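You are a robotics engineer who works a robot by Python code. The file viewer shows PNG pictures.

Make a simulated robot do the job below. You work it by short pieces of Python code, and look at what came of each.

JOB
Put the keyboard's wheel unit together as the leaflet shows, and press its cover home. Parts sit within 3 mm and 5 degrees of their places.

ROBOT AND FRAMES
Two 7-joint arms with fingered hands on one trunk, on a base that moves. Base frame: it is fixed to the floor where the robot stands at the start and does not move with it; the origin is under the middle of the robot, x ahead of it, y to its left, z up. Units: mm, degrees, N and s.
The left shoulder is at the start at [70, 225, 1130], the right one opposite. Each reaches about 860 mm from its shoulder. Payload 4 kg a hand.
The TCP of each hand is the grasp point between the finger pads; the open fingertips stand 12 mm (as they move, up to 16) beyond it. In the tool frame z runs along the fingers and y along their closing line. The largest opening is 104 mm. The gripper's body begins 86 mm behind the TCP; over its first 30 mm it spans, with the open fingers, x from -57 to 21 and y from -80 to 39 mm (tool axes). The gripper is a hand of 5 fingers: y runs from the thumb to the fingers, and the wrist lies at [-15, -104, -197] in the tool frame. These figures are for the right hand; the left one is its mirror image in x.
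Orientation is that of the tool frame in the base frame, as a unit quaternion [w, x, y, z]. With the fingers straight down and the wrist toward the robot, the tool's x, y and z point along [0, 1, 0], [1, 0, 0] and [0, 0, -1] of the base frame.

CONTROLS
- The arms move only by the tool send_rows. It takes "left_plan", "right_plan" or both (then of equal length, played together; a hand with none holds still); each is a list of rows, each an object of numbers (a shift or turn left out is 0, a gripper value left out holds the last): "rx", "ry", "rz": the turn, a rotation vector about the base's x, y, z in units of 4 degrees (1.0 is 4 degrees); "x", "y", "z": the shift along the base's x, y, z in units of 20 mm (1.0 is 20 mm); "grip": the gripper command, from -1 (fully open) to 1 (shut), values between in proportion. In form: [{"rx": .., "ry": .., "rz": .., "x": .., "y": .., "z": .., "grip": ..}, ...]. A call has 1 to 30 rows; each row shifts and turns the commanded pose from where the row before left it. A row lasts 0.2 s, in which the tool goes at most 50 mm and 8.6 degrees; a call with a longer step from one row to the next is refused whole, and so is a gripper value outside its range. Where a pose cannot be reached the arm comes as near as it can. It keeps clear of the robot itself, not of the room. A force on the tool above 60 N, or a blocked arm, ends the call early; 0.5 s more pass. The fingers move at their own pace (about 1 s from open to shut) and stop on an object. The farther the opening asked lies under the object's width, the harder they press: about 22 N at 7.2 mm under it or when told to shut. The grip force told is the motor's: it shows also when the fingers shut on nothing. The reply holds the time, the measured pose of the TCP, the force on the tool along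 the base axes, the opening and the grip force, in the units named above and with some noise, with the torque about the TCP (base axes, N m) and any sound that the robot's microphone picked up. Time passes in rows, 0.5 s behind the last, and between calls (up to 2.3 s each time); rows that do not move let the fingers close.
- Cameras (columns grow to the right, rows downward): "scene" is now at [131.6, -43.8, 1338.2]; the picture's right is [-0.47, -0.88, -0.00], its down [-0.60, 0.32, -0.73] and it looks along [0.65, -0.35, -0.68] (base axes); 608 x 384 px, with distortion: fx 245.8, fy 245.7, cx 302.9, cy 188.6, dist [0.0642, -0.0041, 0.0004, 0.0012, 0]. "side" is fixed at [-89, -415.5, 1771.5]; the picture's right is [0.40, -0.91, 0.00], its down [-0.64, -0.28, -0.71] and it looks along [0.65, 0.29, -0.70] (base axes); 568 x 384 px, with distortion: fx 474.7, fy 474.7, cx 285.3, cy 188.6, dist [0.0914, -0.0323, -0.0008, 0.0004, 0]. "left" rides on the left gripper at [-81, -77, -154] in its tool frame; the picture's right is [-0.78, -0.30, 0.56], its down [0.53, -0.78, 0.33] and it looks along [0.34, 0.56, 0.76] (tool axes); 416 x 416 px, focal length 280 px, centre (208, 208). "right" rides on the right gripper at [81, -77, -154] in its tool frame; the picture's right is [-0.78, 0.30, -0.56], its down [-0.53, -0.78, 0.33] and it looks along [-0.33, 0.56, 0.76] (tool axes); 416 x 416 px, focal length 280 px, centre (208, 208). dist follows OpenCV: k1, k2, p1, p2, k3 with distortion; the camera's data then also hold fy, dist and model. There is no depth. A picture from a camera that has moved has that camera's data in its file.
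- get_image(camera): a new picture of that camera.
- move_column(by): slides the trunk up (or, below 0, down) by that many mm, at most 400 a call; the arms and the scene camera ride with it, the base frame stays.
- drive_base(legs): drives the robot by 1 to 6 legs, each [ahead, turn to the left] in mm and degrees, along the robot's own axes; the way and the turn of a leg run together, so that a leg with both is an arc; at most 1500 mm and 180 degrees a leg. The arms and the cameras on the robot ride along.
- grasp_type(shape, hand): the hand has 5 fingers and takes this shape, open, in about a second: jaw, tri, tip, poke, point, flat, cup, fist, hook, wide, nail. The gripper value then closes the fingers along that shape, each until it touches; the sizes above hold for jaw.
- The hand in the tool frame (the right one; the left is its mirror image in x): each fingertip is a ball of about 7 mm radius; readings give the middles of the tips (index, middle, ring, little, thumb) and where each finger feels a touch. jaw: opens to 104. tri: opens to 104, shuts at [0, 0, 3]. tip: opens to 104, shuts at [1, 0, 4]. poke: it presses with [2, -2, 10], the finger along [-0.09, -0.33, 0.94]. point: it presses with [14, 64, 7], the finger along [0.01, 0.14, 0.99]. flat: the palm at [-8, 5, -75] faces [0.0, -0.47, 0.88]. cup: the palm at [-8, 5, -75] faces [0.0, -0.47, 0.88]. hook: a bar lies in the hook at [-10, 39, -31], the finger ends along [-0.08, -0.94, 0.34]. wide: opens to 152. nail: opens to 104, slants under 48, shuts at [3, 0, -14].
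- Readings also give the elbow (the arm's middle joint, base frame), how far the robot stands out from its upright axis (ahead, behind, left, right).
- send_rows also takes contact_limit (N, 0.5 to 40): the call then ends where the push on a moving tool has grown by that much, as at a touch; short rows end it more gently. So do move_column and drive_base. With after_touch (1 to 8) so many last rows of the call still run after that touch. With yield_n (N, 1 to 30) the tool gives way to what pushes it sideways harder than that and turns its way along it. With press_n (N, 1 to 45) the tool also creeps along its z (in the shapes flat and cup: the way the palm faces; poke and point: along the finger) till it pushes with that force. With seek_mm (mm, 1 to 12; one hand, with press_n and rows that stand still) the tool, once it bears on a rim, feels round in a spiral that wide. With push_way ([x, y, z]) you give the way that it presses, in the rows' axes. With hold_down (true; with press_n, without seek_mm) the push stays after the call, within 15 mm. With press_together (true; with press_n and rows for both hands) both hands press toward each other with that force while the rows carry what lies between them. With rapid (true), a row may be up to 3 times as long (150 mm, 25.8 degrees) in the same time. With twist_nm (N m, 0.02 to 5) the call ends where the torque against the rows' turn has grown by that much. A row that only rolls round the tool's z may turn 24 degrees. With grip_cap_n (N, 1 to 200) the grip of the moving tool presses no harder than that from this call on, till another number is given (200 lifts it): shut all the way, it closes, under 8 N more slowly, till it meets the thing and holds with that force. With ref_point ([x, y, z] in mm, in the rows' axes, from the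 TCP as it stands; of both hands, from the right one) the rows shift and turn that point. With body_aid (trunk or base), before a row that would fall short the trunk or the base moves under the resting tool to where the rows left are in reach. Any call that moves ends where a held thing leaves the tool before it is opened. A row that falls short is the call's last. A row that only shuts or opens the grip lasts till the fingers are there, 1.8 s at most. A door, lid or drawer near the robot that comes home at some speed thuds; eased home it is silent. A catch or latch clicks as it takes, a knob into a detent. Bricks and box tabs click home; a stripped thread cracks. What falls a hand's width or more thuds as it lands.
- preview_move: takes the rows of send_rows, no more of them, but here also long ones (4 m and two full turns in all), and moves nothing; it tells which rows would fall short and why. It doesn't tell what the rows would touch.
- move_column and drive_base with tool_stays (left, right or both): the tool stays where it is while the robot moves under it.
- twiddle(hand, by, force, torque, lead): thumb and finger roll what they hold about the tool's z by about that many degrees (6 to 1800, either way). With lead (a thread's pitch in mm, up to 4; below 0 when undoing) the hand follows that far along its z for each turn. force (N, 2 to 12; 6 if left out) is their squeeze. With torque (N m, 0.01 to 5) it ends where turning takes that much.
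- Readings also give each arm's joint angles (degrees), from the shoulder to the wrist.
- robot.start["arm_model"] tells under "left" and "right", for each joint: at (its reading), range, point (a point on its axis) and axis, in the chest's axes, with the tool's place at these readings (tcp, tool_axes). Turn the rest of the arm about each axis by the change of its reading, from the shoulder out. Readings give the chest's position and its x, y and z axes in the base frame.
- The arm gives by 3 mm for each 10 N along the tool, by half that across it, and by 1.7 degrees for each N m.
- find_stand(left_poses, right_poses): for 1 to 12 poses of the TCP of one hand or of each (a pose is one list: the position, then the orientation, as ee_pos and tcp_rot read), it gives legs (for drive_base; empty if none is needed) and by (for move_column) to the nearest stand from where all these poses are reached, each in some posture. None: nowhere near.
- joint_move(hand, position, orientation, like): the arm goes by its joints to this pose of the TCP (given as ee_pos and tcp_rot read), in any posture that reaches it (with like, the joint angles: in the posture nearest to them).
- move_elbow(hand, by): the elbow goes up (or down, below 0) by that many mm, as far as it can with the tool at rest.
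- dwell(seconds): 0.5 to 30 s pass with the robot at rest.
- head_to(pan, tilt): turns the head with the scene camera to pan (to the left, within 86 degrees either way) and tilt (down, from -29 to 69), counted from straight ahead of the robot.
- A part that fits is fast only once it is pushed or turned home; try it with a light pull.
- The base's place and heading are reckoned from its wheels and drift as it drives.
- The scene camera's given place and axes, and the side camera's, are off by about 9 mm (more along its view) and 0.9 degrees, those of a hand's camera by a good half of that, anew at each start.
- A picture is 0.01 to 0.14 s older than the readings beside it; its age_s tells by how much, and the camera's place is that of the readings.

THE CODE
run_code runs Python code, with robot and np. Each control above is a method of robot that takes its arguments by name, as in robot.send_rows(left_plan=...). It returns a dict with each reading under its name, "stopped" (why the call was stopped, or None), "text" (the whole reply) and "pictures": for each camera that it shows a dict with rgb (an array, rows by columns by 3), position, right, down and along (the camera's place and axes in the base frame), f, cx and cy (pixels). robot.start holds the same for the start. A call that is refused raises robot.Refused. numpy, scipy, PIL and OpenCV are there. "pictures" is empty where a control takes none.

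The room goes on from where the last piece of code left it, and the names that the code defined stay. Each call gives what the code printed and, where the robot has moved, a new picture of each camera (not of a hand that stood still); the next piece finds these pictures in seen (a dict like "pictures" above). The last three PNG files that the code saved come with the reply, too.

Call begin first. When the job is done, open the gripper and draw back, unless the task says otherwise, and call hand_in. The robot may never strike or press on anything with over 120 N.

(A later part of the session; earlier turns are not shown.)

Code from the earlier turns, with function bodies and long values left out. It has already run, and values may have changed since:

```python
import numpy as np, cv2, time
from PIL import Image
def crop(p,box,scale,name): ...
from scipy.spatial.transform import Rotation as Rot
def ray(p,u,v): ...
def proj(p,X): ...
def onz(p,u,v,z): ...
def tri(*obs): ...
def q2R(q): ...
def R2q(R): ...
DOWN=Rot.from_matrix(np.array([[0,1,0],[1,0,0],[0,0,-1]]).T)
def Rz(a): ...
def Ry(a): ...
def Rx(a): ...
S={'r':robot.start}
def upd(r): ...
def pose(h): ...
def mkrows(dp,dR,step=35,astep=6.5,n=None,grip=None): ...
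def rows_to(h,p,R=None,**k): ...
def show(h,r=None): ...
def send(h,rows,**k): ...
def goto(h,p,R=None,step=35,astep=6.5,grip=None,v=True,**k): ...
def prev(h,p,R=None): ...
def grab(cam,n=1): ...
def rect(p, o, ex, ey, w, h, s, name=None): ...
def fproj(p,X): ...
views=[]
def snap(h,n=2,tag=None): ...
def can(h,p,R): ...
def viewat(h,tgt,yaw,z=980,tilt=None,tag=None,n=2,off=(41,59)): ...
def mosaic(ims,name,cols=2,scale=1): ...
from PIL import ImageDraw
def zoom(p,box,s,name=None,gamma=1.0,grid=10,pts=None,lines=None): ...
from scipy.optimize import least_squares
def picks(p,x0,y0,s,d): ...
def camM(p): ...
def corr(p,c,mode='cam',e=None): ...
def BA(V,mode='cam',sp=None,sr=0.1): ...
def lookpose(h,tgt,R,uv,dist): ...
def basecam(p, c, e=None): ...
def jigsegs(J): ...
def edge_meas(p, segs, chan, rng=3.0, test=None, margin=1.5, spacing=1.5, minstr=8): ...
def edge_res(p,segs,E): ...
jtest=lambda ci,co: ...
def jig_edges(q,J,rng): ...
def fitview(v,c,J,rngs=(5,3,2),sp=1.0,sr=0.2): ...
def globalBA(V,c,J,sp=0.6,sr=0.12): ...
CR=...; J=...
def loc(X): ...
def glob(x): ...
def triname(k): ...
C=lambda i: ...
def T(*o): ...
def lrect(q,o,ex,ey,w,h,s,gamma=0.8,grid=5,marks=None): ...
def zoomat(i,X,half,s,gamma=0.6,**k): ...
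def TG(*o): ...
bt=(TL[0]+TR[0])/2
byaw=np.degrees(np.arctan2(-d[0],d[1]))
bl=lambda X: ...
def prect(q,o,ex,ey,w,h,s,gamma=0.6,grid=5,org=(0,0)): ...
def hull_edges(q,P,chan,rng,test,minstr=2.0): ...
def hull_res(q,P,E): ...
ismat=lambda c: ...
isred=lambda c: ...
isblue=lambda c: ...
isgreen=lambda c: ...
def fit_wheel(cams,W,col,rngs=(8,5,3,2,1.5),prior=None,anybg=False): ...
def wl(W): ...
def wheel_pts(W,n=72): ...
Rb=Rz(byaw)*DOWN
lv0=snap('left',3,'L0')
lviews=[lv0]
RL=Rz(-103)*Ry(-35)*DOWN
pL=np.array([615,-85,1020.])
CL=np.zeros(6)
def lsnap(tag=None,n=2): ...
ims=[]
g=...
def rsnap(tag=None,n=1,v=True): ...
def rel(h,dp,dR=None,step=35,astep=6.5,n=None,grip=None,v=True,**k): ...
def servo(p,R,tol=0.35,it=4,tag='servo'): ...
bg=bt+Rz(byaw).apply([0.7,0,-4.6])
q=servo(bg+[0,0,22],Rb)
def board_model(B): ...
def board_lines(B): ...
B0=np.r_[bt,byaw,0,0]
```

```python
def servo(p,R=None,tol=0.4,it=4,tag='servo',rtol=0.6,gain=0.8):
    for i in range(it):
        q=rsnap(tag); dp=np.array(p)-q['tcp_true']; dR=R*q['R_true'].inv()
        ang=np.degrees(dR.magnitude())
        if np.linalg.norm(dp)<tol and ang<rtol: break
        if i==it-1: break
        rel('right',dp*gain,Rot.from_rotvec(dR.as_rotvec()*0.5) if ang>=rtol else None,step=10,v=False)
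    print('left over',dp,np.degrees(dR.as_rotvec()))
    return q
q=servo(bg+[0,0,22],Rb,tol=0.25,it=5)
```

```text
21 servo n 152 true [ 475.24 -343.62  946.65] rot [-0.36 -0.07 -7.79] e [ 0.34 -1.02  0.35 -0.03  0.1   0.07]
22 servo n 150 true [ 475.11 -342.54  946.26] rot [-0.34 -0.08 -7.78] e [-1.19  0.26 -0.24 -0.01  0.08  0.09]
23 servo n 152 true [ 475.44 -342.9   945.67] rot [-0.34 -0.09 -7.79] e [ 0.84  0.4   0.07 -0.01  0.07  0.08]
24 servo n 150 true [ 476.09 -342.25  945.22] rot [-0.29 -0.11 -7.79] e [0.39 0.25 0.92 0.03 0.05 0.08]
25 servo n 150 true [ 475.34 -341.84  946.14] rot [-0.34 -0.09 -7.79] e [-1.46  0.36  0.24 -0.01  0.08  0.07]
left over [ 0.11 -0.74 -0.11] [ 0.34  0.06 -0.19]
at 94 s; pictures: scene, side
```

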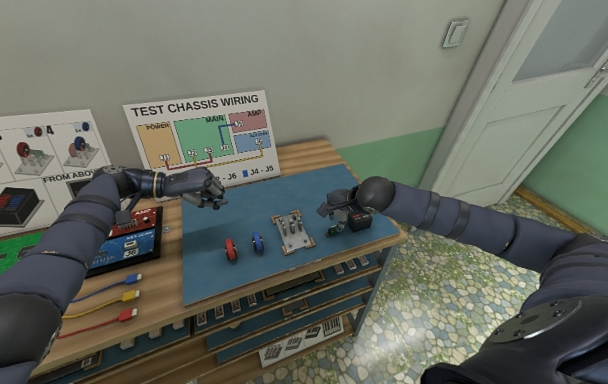

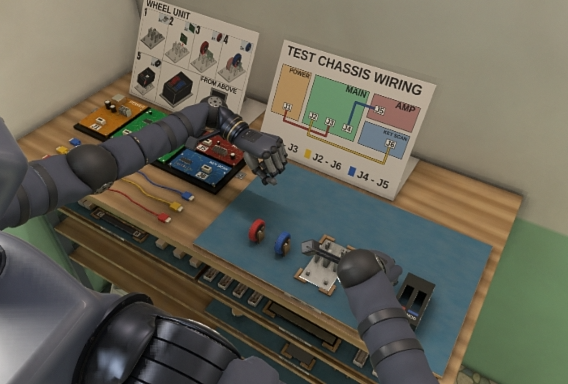

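```python
rel('right',[0,-0.3,-22],step=6,contact_limit=4)
q=rsnap('pre-grasp',2); print('target',bg)
lv=lsnap('pre-grasp')
mosaic([zoomat(q,bt,60,6,lines=board_lines(B0)),zoomat(lv['cam'],bt,40,9)],'a.png')
```

```text
right t 95.7 pos [ 476.4 -342.   922.6] rot(vs down) [-0.32  0.   -7.87] F [-1.0, -1.6, -0.9] T [0.01, 0.02, -0.01] w 24.4 gf 0.1 stop None
26 pre-grasp n 160 true [ 476.12 -342.81  923.7 ] rot [-0.31 -0.11 -7.79] e [-0.38 -0.91  0.9   0.01  0.05  0.07]
target [ 475.45 -342.57  924.04]
 (147, 197, 267, 317)
 (257, 123, 337, 203)
at 97 s; pictures: scene, right, side, a.png
```

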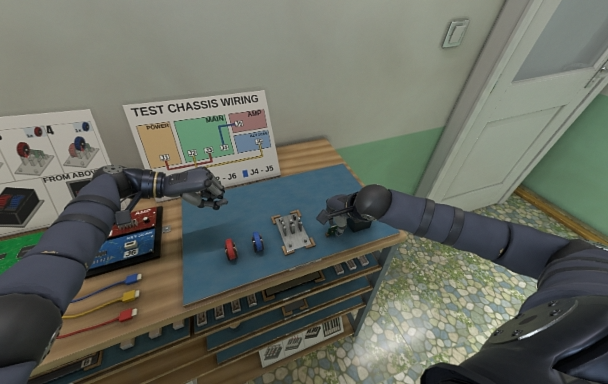

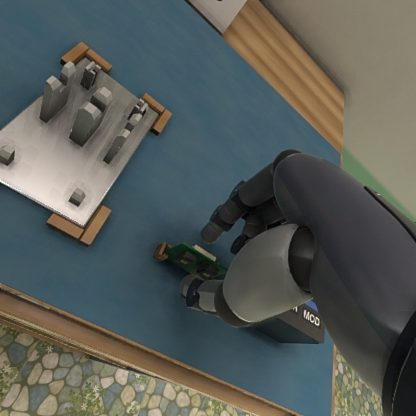

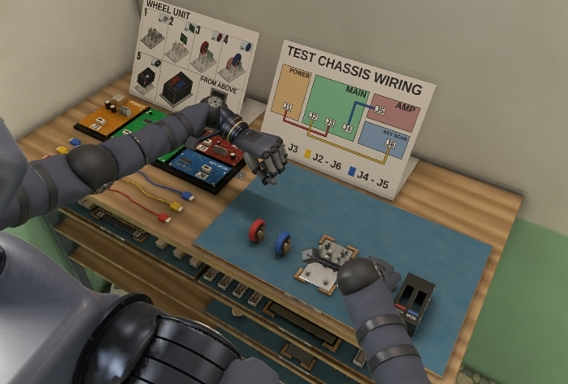

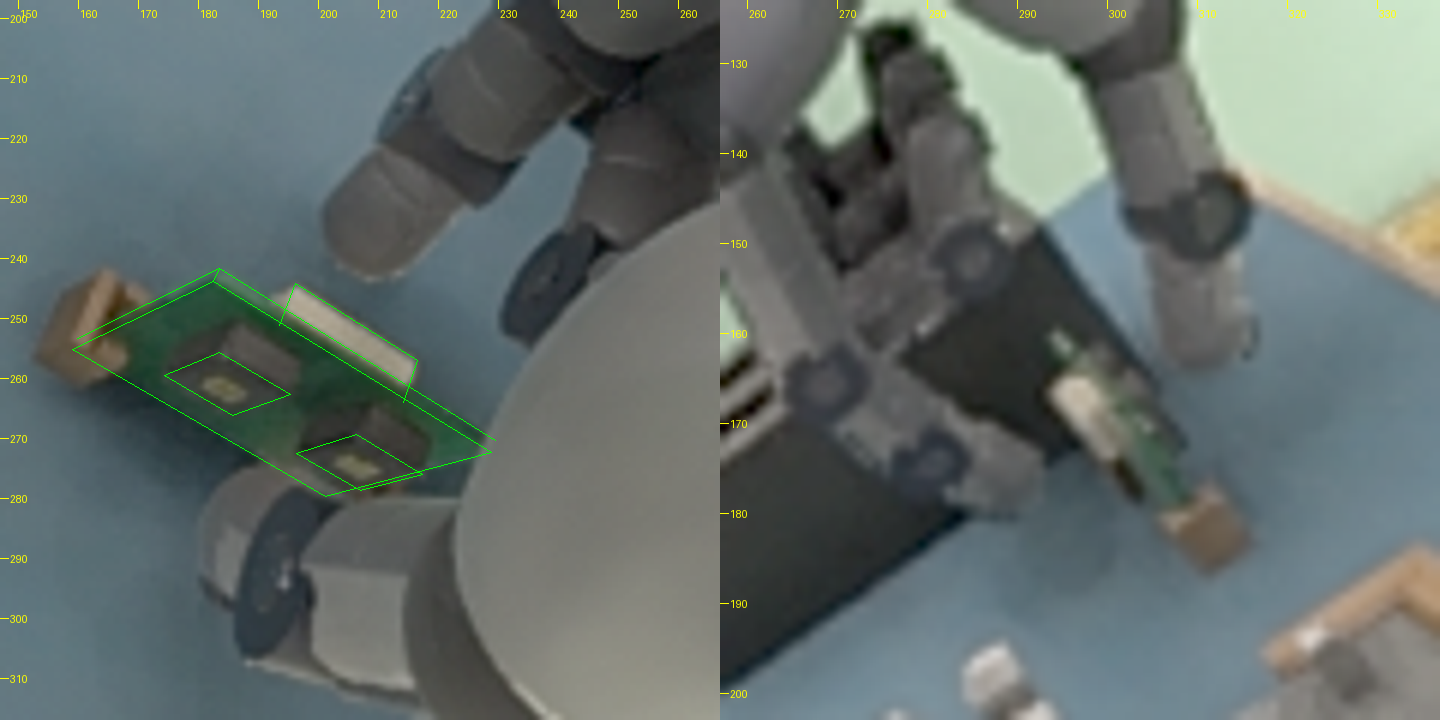

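```python
r=send('right',[dict(grip=1)],grip_cap_n=7); show('right')
r=send('right',[{},{},{}]); show('right'); print(r['text'])
q=rsnap('grasp',2)
lv=lsnap('grasp')
mosaic([zoomat(q,bt,45,8,lines=board_lines(B0)),zoomat(lv['cam'],bt,40,9)],'a.png')
```

```text
right t 98.2 pos [ 476.7 -342.2  922.8] rot(vs down) [-0.32 -0.16 -7.87] F [0.7, -0.1, 0.4] T [-0.01, -0.03, 0.01] w 5.4 gf 7.1 stop None
right t 99.1 pos [ 476.7 -342.1  922.8] rot(vs down) [-0.32 -0.16 -7.87] F [0.7, -0.2, -0.4] T [-0.02, -0.05, -0.01] w 5.4 gf 7.6 stop None
time_s: 99.1
left_ee_pos: [613.2, -87.9, 1017.3]
left_tcp_rot: [0.3, 0.947, -0.112, -0.032]
left_force: [0.0, 0.5, 0.6]
left_mean force: [-0.11, -0.19, 0.17]
left_wrist_torque: [0.0, 0.0, -0.02]
left_width: 0.0
left_grip_force: 0.1
left_shape: fist
left_fingertips: [[-4.9, -5.2, -58.2], [8.5, -7.2, -57.7], [24.3, -10.2, -63.1], [36.1, -10.3, -66.3], [-19.2, 17.9, -19.7]]
left_joint angles: [66.2, -3.8, -38.0, 24.2, 105.2, -84.1, -92.3]
left_elbow: [378.3, 191.8, 1156.1]
right_ee_pos: [476.7, -342.1, 922.8]
right_tcp_rot: [0.003, 0.754, 0.657, -0.001]
right_force: [0.7, -0.2, -0.4]
right_mean force: [0.73, -0.35, 0.18]
right_wrist_torque: [-0.02, -0.05, -0.01]
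right_width: 5.4
right_grip_force: 7.6
right_shape: tip
right_fingertips: [[2.2, 8.4, 4.1], [-8.2, -1.6, -58.4], [-24.7, -4.8, -65.4], [-36.8, -6.3, -70.1], [-0.5, -9.7, 1.7]]
right_touch: [[2.4, 3.4, 4.0], -, -, -, [-0.4, -5.4, 2.2]]
right_joint angles: [9.7, 63.8, -25.6, 119.6, 32.2, -65.8, 51.2]
right_elbow: [115.2, -517.4, 1127.3]
right joints allow a turn about the tool's z of: [60.0, -210.0]
trunk travel left (down, up): [-768.0, 172.0]
robot x, y, heading: [0.9, -2.1, 0.2]
stands out: [719.0, 270.0, 308.0, 598.0]
chest position: [0.7, 0.3, 1274.4]
chest axes: [[1.0, 0.0, -0.0003], [0.0, 1.0, 0.0002], [0.0003, -0.0002, 1.0]]
head pan, tilt: [-28.1, 42.9]
27 grasp n 161 true [ 476.33 -342.96  923.79] rot [-0.34 -0.11 -7.82] e [-0.37 -0.86  0.99 -0.01  0.05  0.05]
 (161, 212, 251, 302)
 (257, 123, 337, 203)
at 100 s; pictures: scene, right, side, a.png
```

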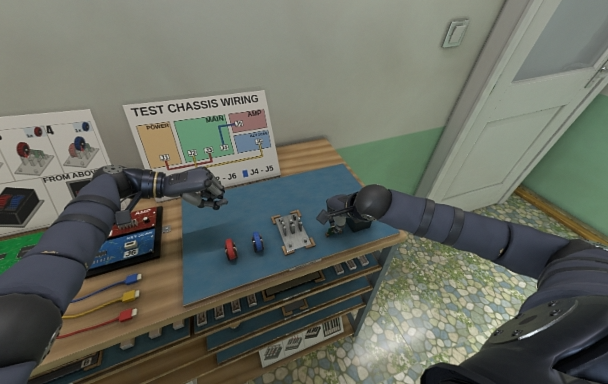

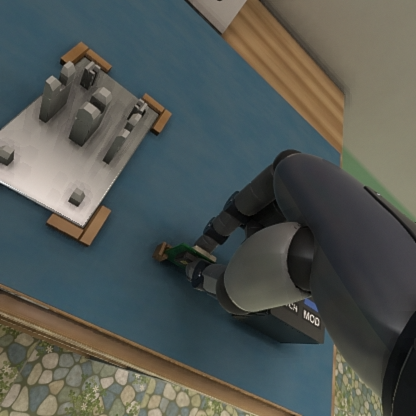

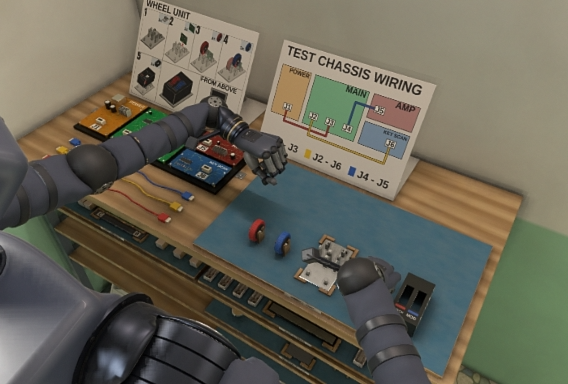

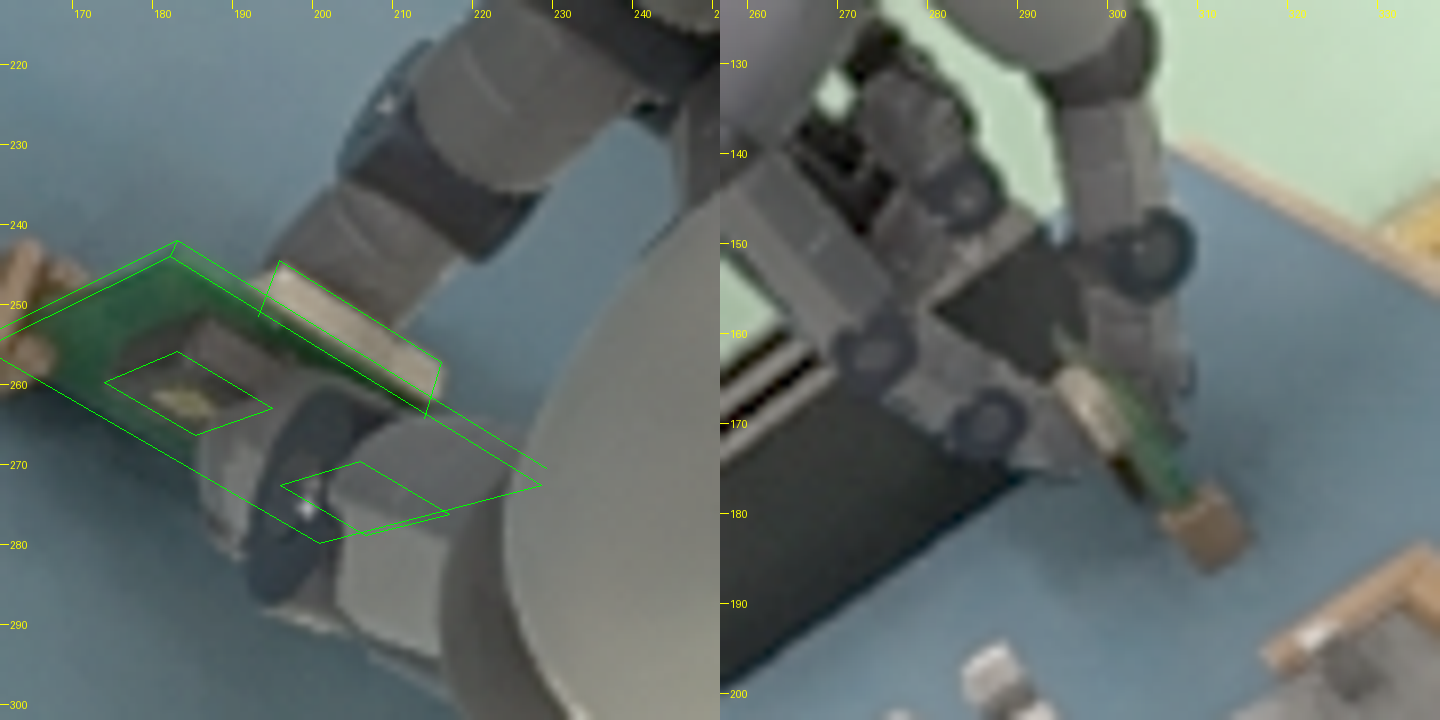

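```python
qg=q
rel('right',[0,0,20],step=4,contact_limit=6)
rel('right',[0,0,35],step=8)
print(S['r']['right_fingertips'],S['r'].get('right_touch'))
q=rsnap('lifted',2); lv=lsnap('lifted')
def carry(B,q0,q1):
    # object pose B (xyz,yaw,pitch,roll) that rides with the tool from q0 to q1
    dR=q1['R_true']*q0['R_true'].inv(); p=q1['tcp_true']+dR.apply(B[:3]-q0['tcp_true'])
    return np.r_[p,(dR*Rz(B[3])*Ry(B[4])*Rx(B[5])).as_euler('ZYX',degrees=True)]
B1=carry(B0,qg,q); print(B1)
mosaic([zoomat(q,B1[:3]-[0,0,15],45,8,lines=board_lines(B1)),zoomat(lv['cam'],B1[:3]-[0,0,15],30,12,lines=board_lines(B1)),zoomat(q,B1[:3]-[0,0,15],45,8),zoomat(lv['cam'],B1[:3]-[0,0,15],30,12)],'a.png')
```

```text
right t 101.6 pos [ 476.3 -342.6  944.5] rot(vs down) [-0.32 -0.16 -7.87] F [0.4, 1.0, -0.1] T [0.01, -0.01, 0.0] w 2.7 gf 3.4 stop None
right t 103.0 pos [ 475.8 -341.7  979.5] rot(vs down) [-0.41 -0.08 -7.87] F [0.6, -0.7, -0.7] T [-0.02, 0.02, 0.0] w 2.4 gf 3.1 stop None
[[0.5, 8.4, 3.9], [-8.2, -4.1, -54.7], [-25.2, -5.9, -61.7], [-37.5, -7.2, -68.1], [-0.1, -10.3, 3.2]] [[0.9, 3.2, 4.7], None, None, None, [1.1, -5.1, 2.7]]
28 lifted n 140 true [ 476.08 -343.44  979.05] rot [-0.3  -0.14 -7.79] e [ 0.28 -1.84 -0.15 -0.05  0.11  0.07]
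[ 474.5  -342.96  983.9    -7.96   -0.02    0.04]
 (149, 217, 239, 307)
 (253, 113, 313, 173)
 (149, 217, 239, 307)
 (253, 113, 313, 173)
at 104 s; pictures: scene, right, side, a.png
```

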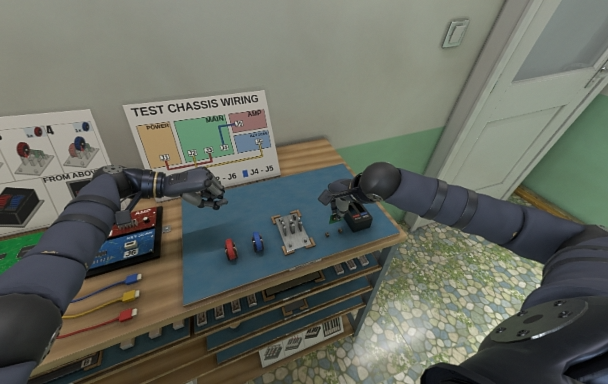

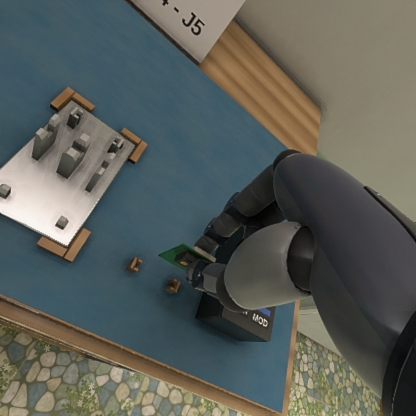

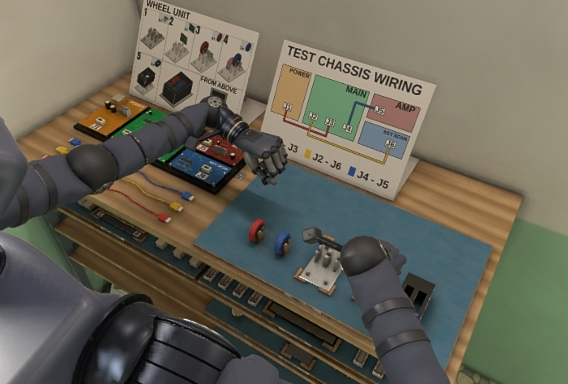

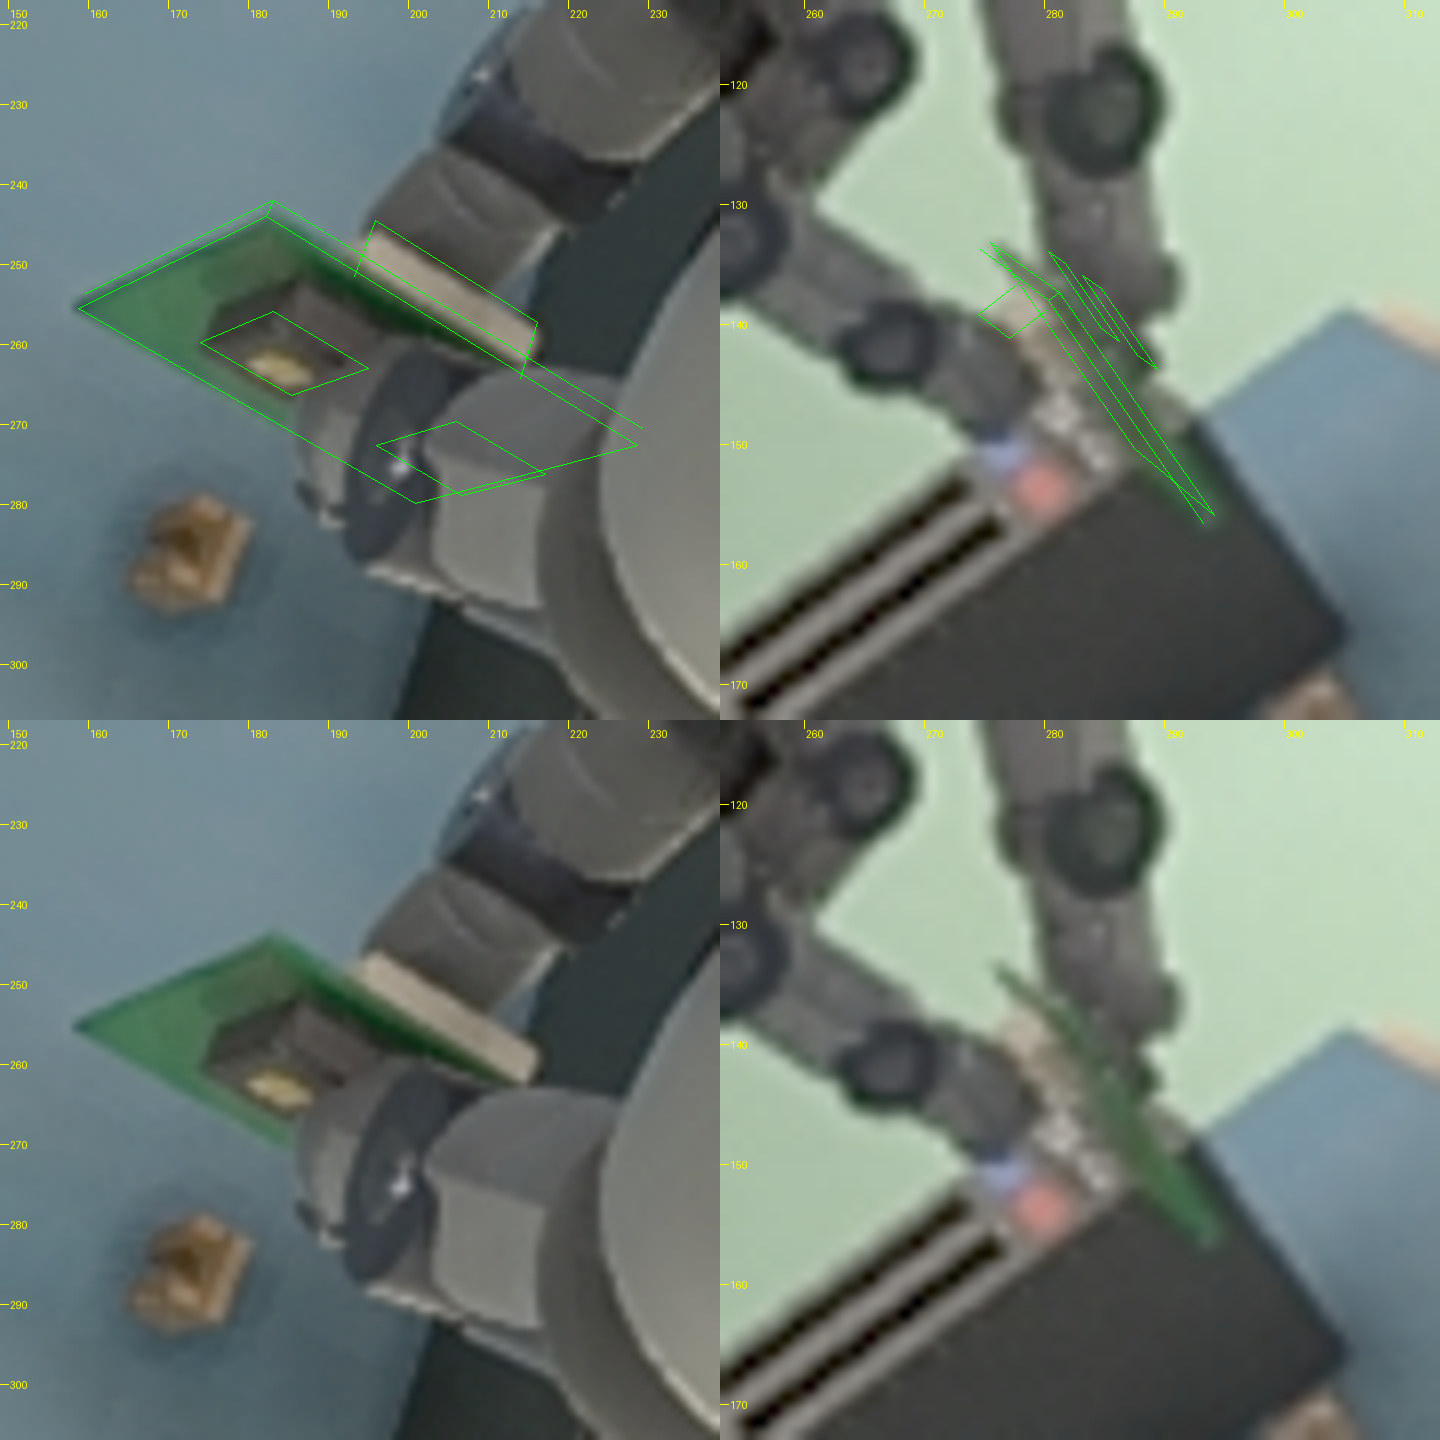

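```python
slot=glob([38.65,0.35,0]); print(slot)
d=slot-B1[:3]; d[2]=0
rel('right',d,step=15)
rel('right',[0,0,-25],step=6,contact_limit=4)
print(S['r']['right_fingertips'],S['r'].get('right_touch'))
q=rsnap('over slot',2); lv=lsnap('over slot',3)
B2=carry(B0,qg,q); print(B2,loc(B2[:3]))
mosaic([zoomat(q,B2[:3]-[0,0,25],40,9,lines=board_lines(B2)),zoomat(lv['cam'],B2[:3]-[0,0,25],36,10,lines=board_lines(B2)),zoomat(q,B2[:3]-[0,0,25],40,9),zoomat(lv['cam'],B2[:3]-[0,0,25],36,10)],'a.png')
```

```text
[ 578.4  -245.34    0.  ]
right t 106.6 pos [ 580.  -244.2  980.3] rot(vs down) [-0.32 -0.16 -7.87] F [-0.3, 0.1, -1.2] T [-0.01, 0.02, -0.02] w 2.4 gf 3.5 stop None
right t 108.1 pos [ 580.  -245.3  952.8] rot(vs down) [-0.32 -0.16 -7.87] F [0.1, 0.5, -0.5] T [0.02, 0.01, 0.02] w 3.9 gf 3.0 stop None
[[0.5, 8.4, 3.9], [-8.1, -4.7, -54.0], [-25.2, -5.9, -61.7], [-37.5, -7.2, -68.1], [-0.1, -10.3, 3.2]] [[1.4, 3.3, 4.3], None, None, None, [-0.6, -5.5, 2.2]]
29 over slot n 106 true [ 579.54 -244.88  953.5 ] rot [-0.29 -0.14 -7.76] e [ 0.04  0.12  0.3  -0.04  0.1   0.1 ]
[ 577.97 -244.4   958.35   -7.93   -0.03    0.06] [ 38.09   1.23 958.35]
 (147, 224, 227, 304)
 (224, 188, 296, 260)
 (147, 224, 227, 304)
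 (224, 188, 296, 260)
at 109 s; pictures: scene, right, side, a.png
```

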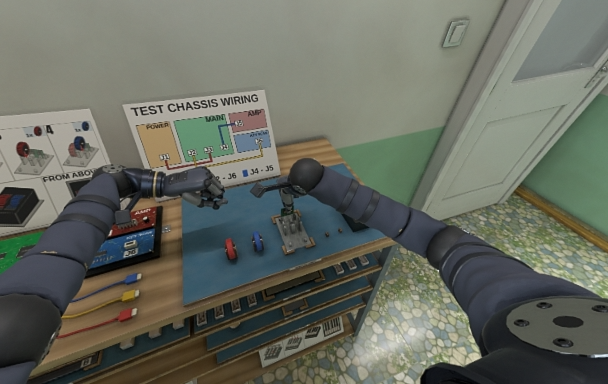

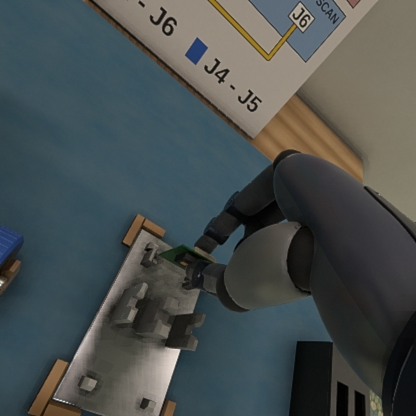

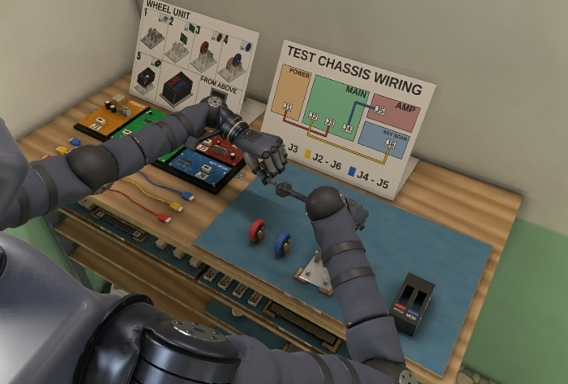

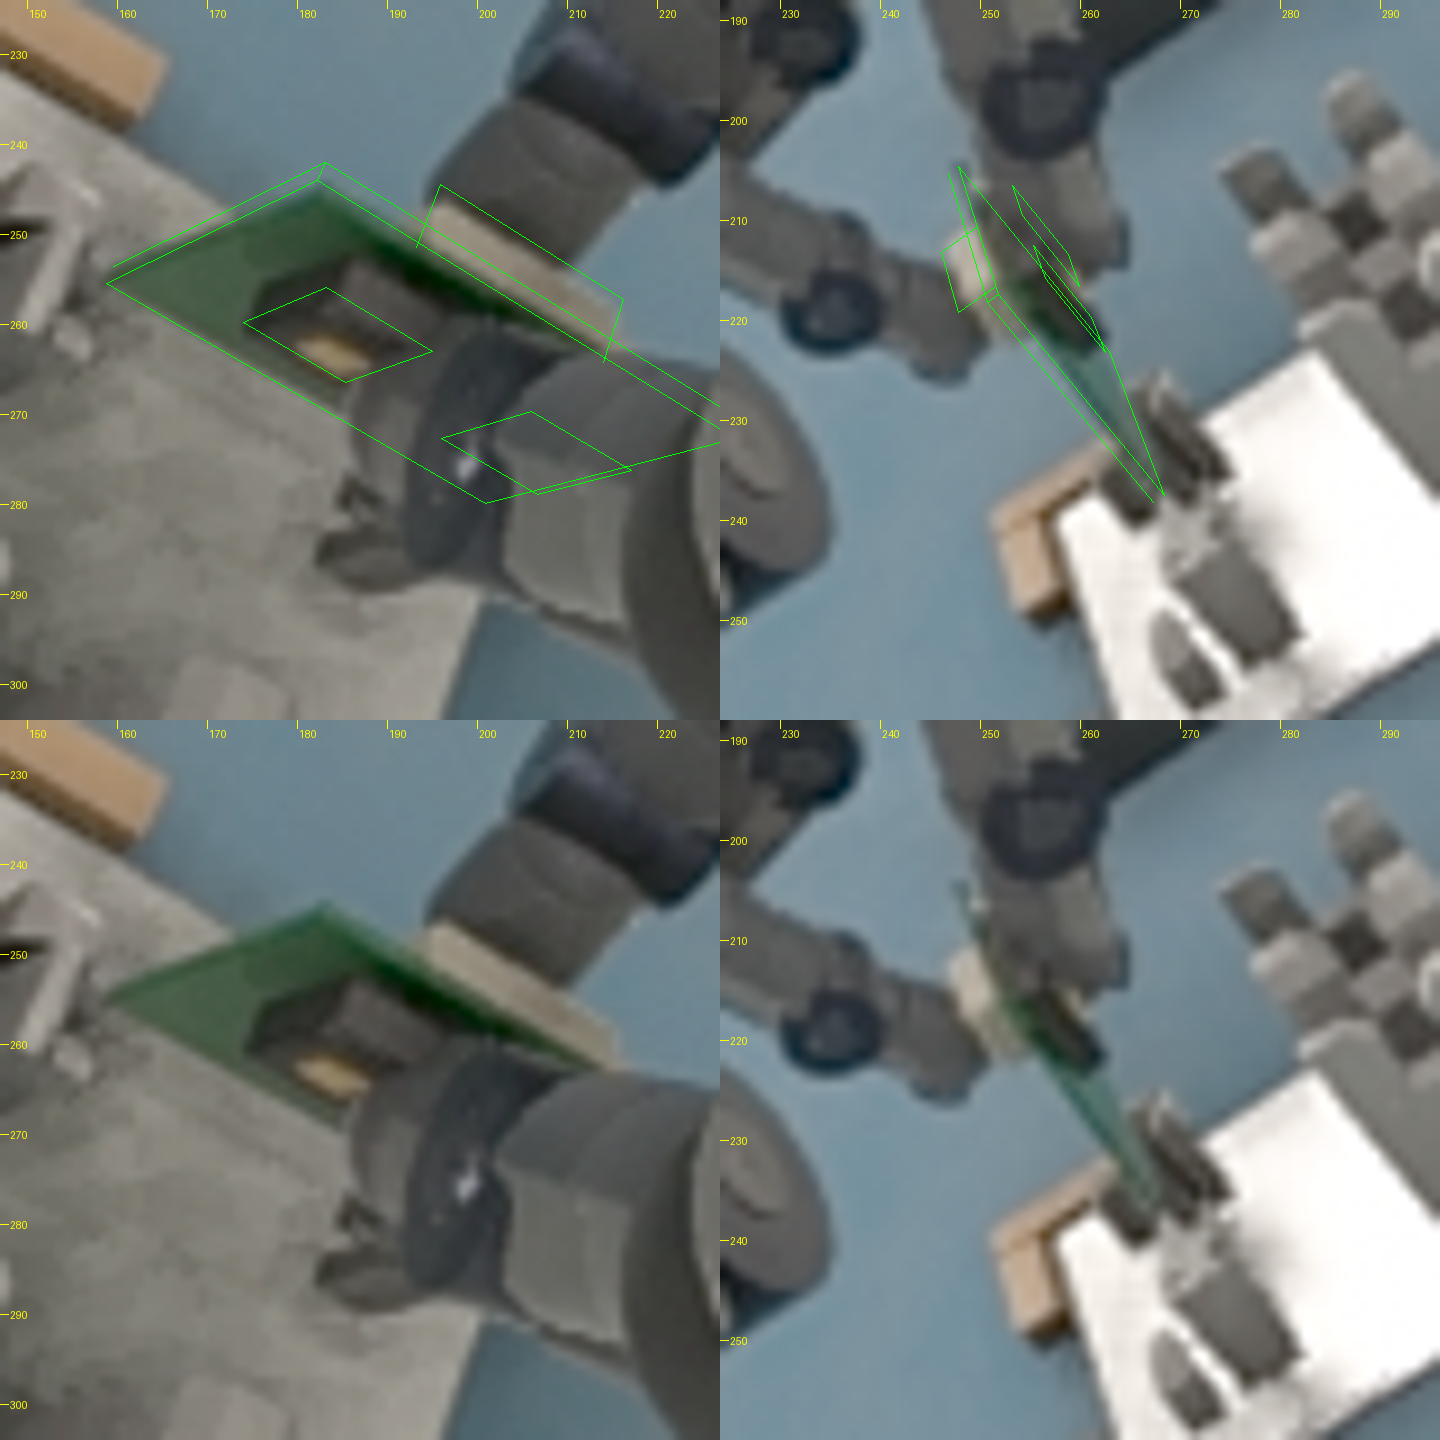

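```python
def fit_board(obs,Bi,prior=(2,2,2,2,3,3)):
    def f(B):
        m=board_model(B)
        return np.concatenate([(fproj(c,m(X))[0]-[x0+u/s,y0+v/s])/w for c,(x0,y0,s),X,(u,v),w in obs]+[(B-Bi)/np.array(prior)])
    s=least_squares(f,Bi); print('res',s.fun[:-6].round(1)); B=s.x; m=board_model(B)
    print('B',B,'\n top',loc(B[:3]),'botL',loc(m([0,19.8,-35])),'botR',loc(m([0,-19.8,-35])))
    return B
bR=(147,224,9);bL=(224,188,10)
obs=[(q,bR,[.8,19.8,0],(323,182),.3),(q,bR,[-.3,19.8,-35],(105,278),.4),(q,bR,[-6,9.6,-10.6],(333,356),.3),(q,bR,[6.3,9,-3.9],(440,202),.3),(q,bR,[6.3,-9,-3.9],(617,312),.5),
 (lv['cam'],bL,[0,-19.8,0],(238,165),.6),(lv['cam'],bL,[0,19.8,-35],(437,490),.6),(lv['cam'],bL,[6.3,-9,-3.9],(228,245),.7)]
B3=fit_board(obs,B2); q3=q
mosaic([zoomat(q,B2[:3]-[0,0,25],40,9,lines=board_lines(B3)),zoomat(lv['cam'],B2[:3]-[0,0,25],36,10,lines=board_lines(B3)+[glob([[38.65,23,915.3],[38.65,-23,915.3]]),glob([[38.65,23,915.3],[38.65,23,896.5]])])],'a.png')
```

```text
res [ 0.5  0.1  0.   0.3 -0.8  0.3 -0.1 -0.9  1.1  0.1  0.5 -0.   0.4  0.8 -0.1 -0.1]
B [ 576.46 -244.39  958.69   -7.04   -2.17    1.15] 
 top [ 36.6    1.02 958.69] botL [ 37.61  21.54 924.12] botR [ 38.22 -18.04 923.32]
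 (147, 224, 227, 304)
 (224, 188, 296, 260)
at 109 s; pictures: a.png
```

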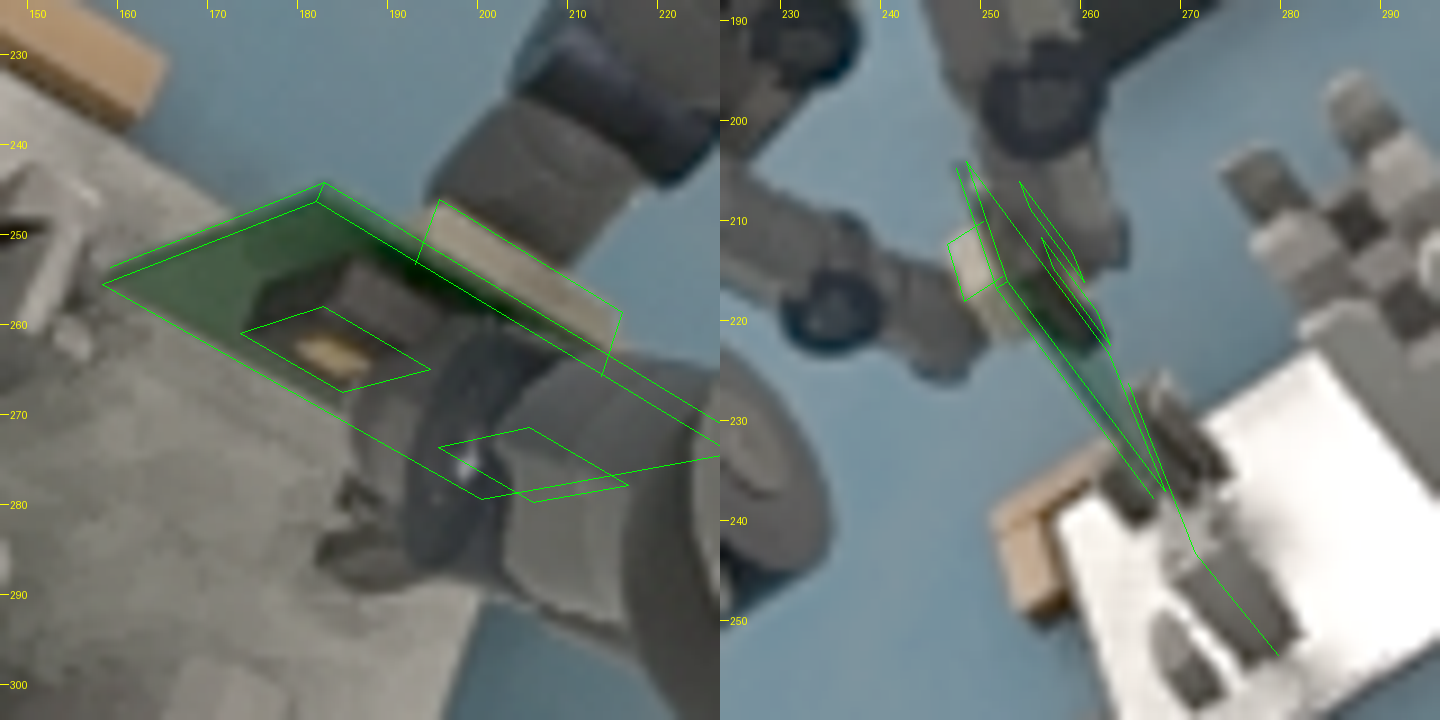

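```python
def move_obj(B,Bt,q,gain=1.0,**k):
    Ro=Rz(B[3])*Ry(B[4])*Rx(B[5]); Rt=Rz(Bt[3])*Ry(Bt[4])*Rx(Bt[5]); dR=Rt*Ro.inv()
    ptcp=Bt[:3]+dR.apply(q['tcp_true']-B[:3])
    return rel('right',(ptcp-q['tcp_true'])*gain,dR if np.degrees(dR.magnitude())>0.05 else None,**k)
Bt=np.r_[slot[0],slot[1],953.5,-7.7,-0.3,0.4]
move_obj(B3,Bt,q3,step=2,contact_limit=3)
q=rsnap('over slot',2); lv=lsnap('over slot',3)
B4=carry(B3,q3,q); m=board_model(B4); print(B4,loc(B4[:3]),loc(m([0,19.8,-35])),loc(m([0,-19.8,-35])))
mosaic([zoomat(q,B4[:3]-[0,0,25],40,9,lines=board_lines(B4)),zoomat(lv['cam'],B4[:3]-[0,0,25],36,10,lines=board_lines(B4)),zoomat(q,B4[:3]-[0,0,25],40,9),zoomat(lv['cam'],B4[:3]-[0,0,25],36,10)],'a.png')
```

```text
right t 110.2 pos [ 581.1 -245.1  946.8] rot(vs down) [-0.81  1.95 -8.6 ] F [-0.3, -0.2, -0.3] T [-0.04, 0.03, 0.0] w 3.9 gf 2.8 stop None
30 over slot n 118 true [ 581.23 -245.41  947.38] rot [-0.8   1.98 -8.45] e [ 0.13 -0.11  0.88  0.02  0.03  0.14]
[ 578.35 -244.85  952.68   -7.73   -0.08    0.51] [ 38.54   0.83 952.68] [ 38.54  20.94 917.86] [ 38.64 -18.65 917.5 ]
 (147, 225, 227, 305)
 (226, 192, 298, 264)
 (147, 225, 227, 305)
 (226, 192, 298, 264)
at 111 s; pictures: scene, right, side, a.png
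```

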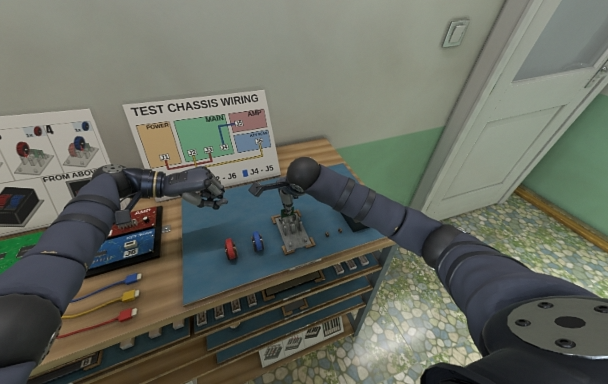

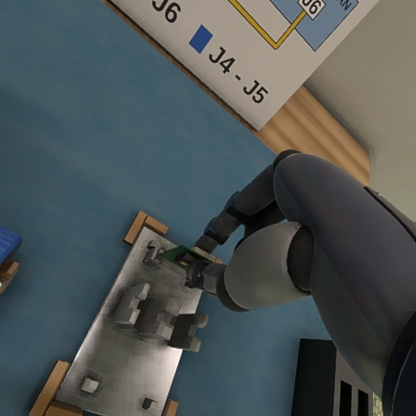

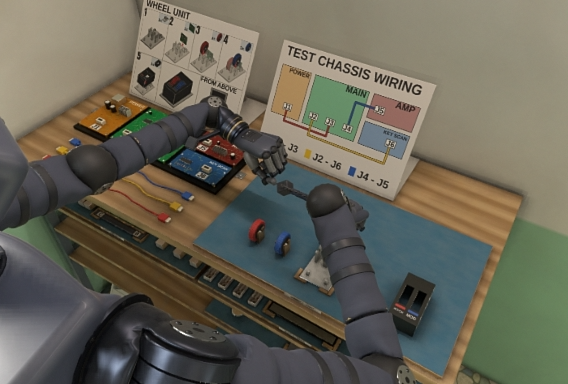

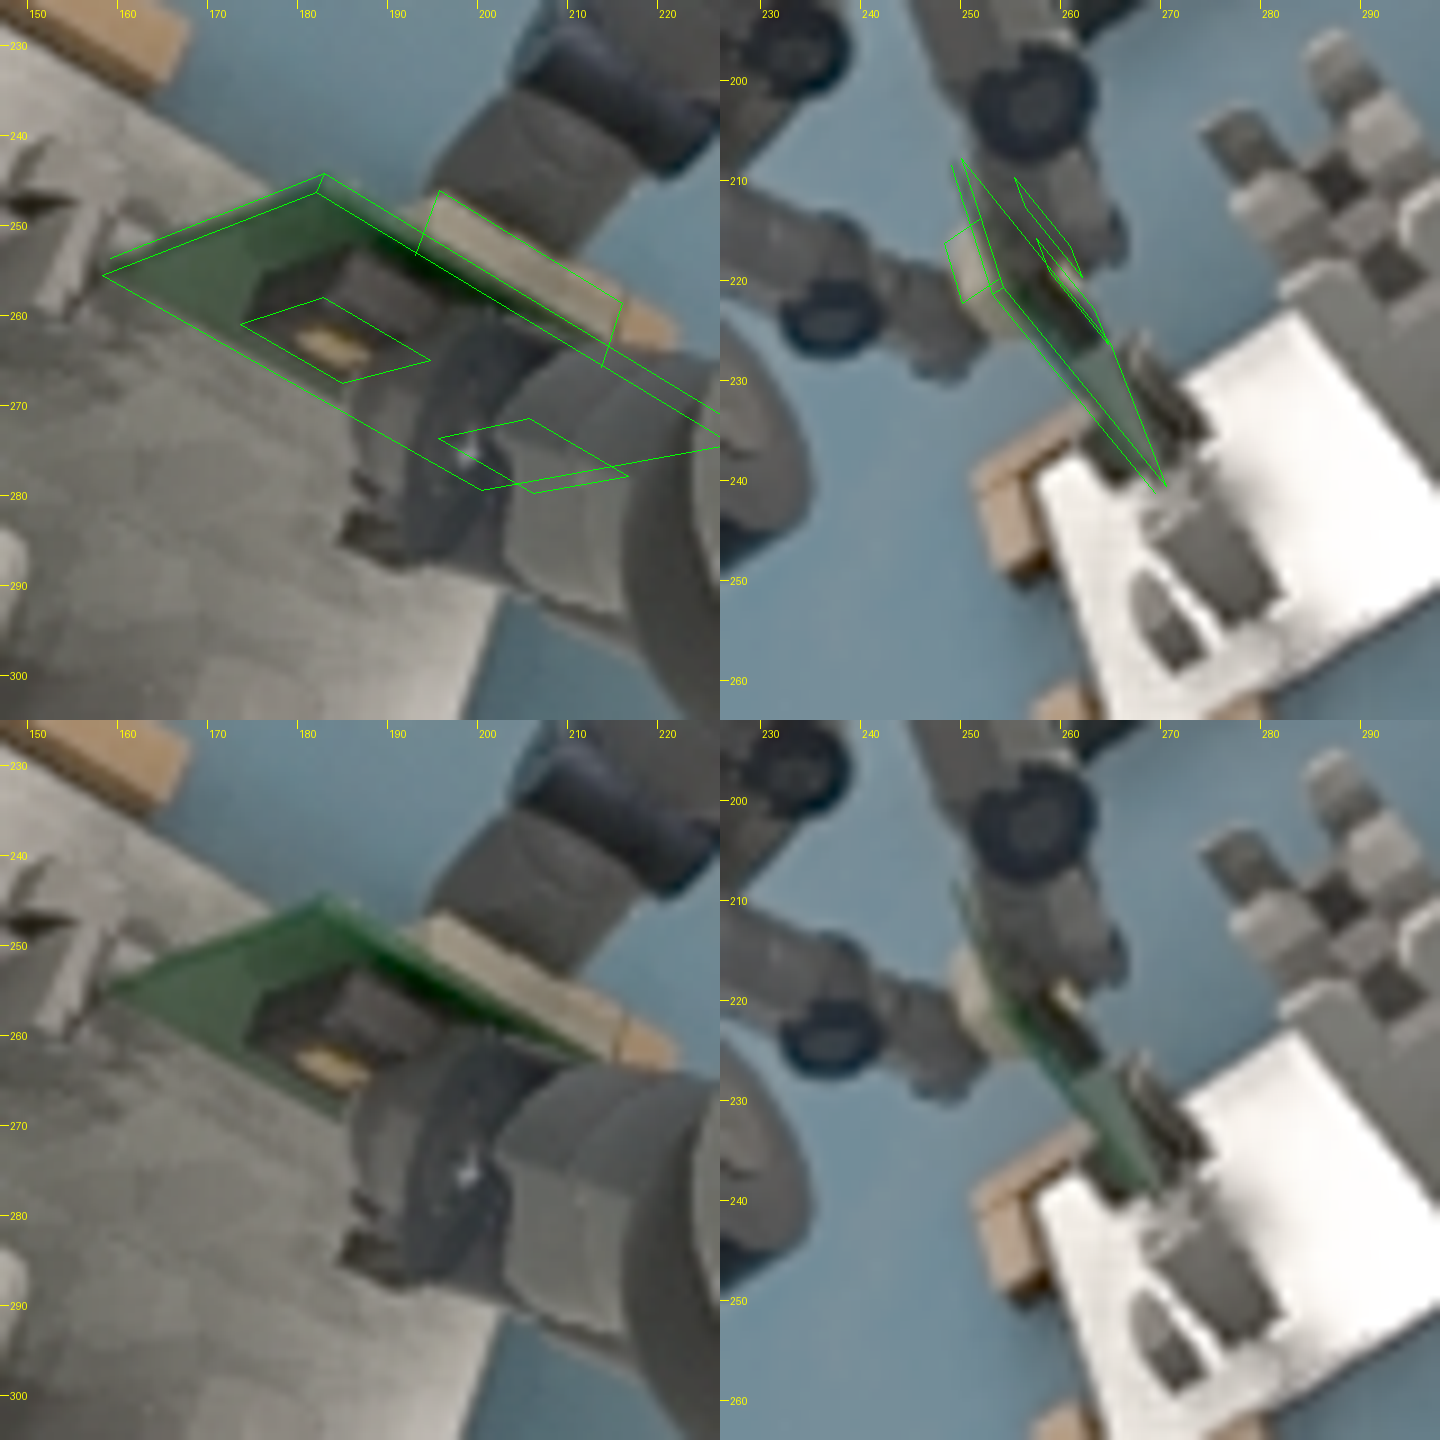

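```python
rel('right',Rz(J[2]).apply([-0.2,-0.4,0])+[0,0,-8],step=1.5,contact_limit=3)
print(S['r'].get('right_touch'))
q=rsnap('in slot',2); lv=lsnap('in slot',3); print(S['r']['right_mean force'])
B4=carry(B3,q3,q); m=board_model(B4); print(B4,loc(B4[:3]),loc(m([0,19.8,-35])),loc(m([0,-19.8,-35])))
mosaic([zoomat(q,B4[:3]-[0,0,25],40,9,lines=board_lines(B4)),zoomat(lv['cam'],B4[:3]-[0,0,25],36,10,lines=board_lines(B4)),zoomat(q,B4[:3]-[0,0,25],40,9),zoomat(lv['cam'],B4[:3]-[0,0,25],36,10)],'a.png')
```

```text
right t 112.7 pos [ 582.8 -246.2  940.6] rot(vs down) [-0.81  1.95 -8.44] F [0.2, -0.5, 0.7] T [-0.01, -0.03, -0.02] w 3.9 gf 3.1 stop None
[[0.4, 3.3, 4.3], None, None, None, [0.4, -5.8, 1.6]]
31 in slot n 114 true [ 581.79 -245.97  940.87] rot [-0.77  2.03 -8.46] e [-1.01  0.23  0.37  0.05  0.08  0.14]
[0.26, -0.14, -0.47]
[ 578.92 -245.41  946.16   -7.73   -0.04    0.54] [ 39.18   0.35 946.16] [ 39.15  20.48 911.35] [ 39.25 -19.12 910.98]
 (147, 225, 227, 305)
 (229, 195, 301, 267)
 (147, 225, 227, 305)
 (229, 195, 301, 267)
at 114 s; pictures: scene, right, side, a.png
```

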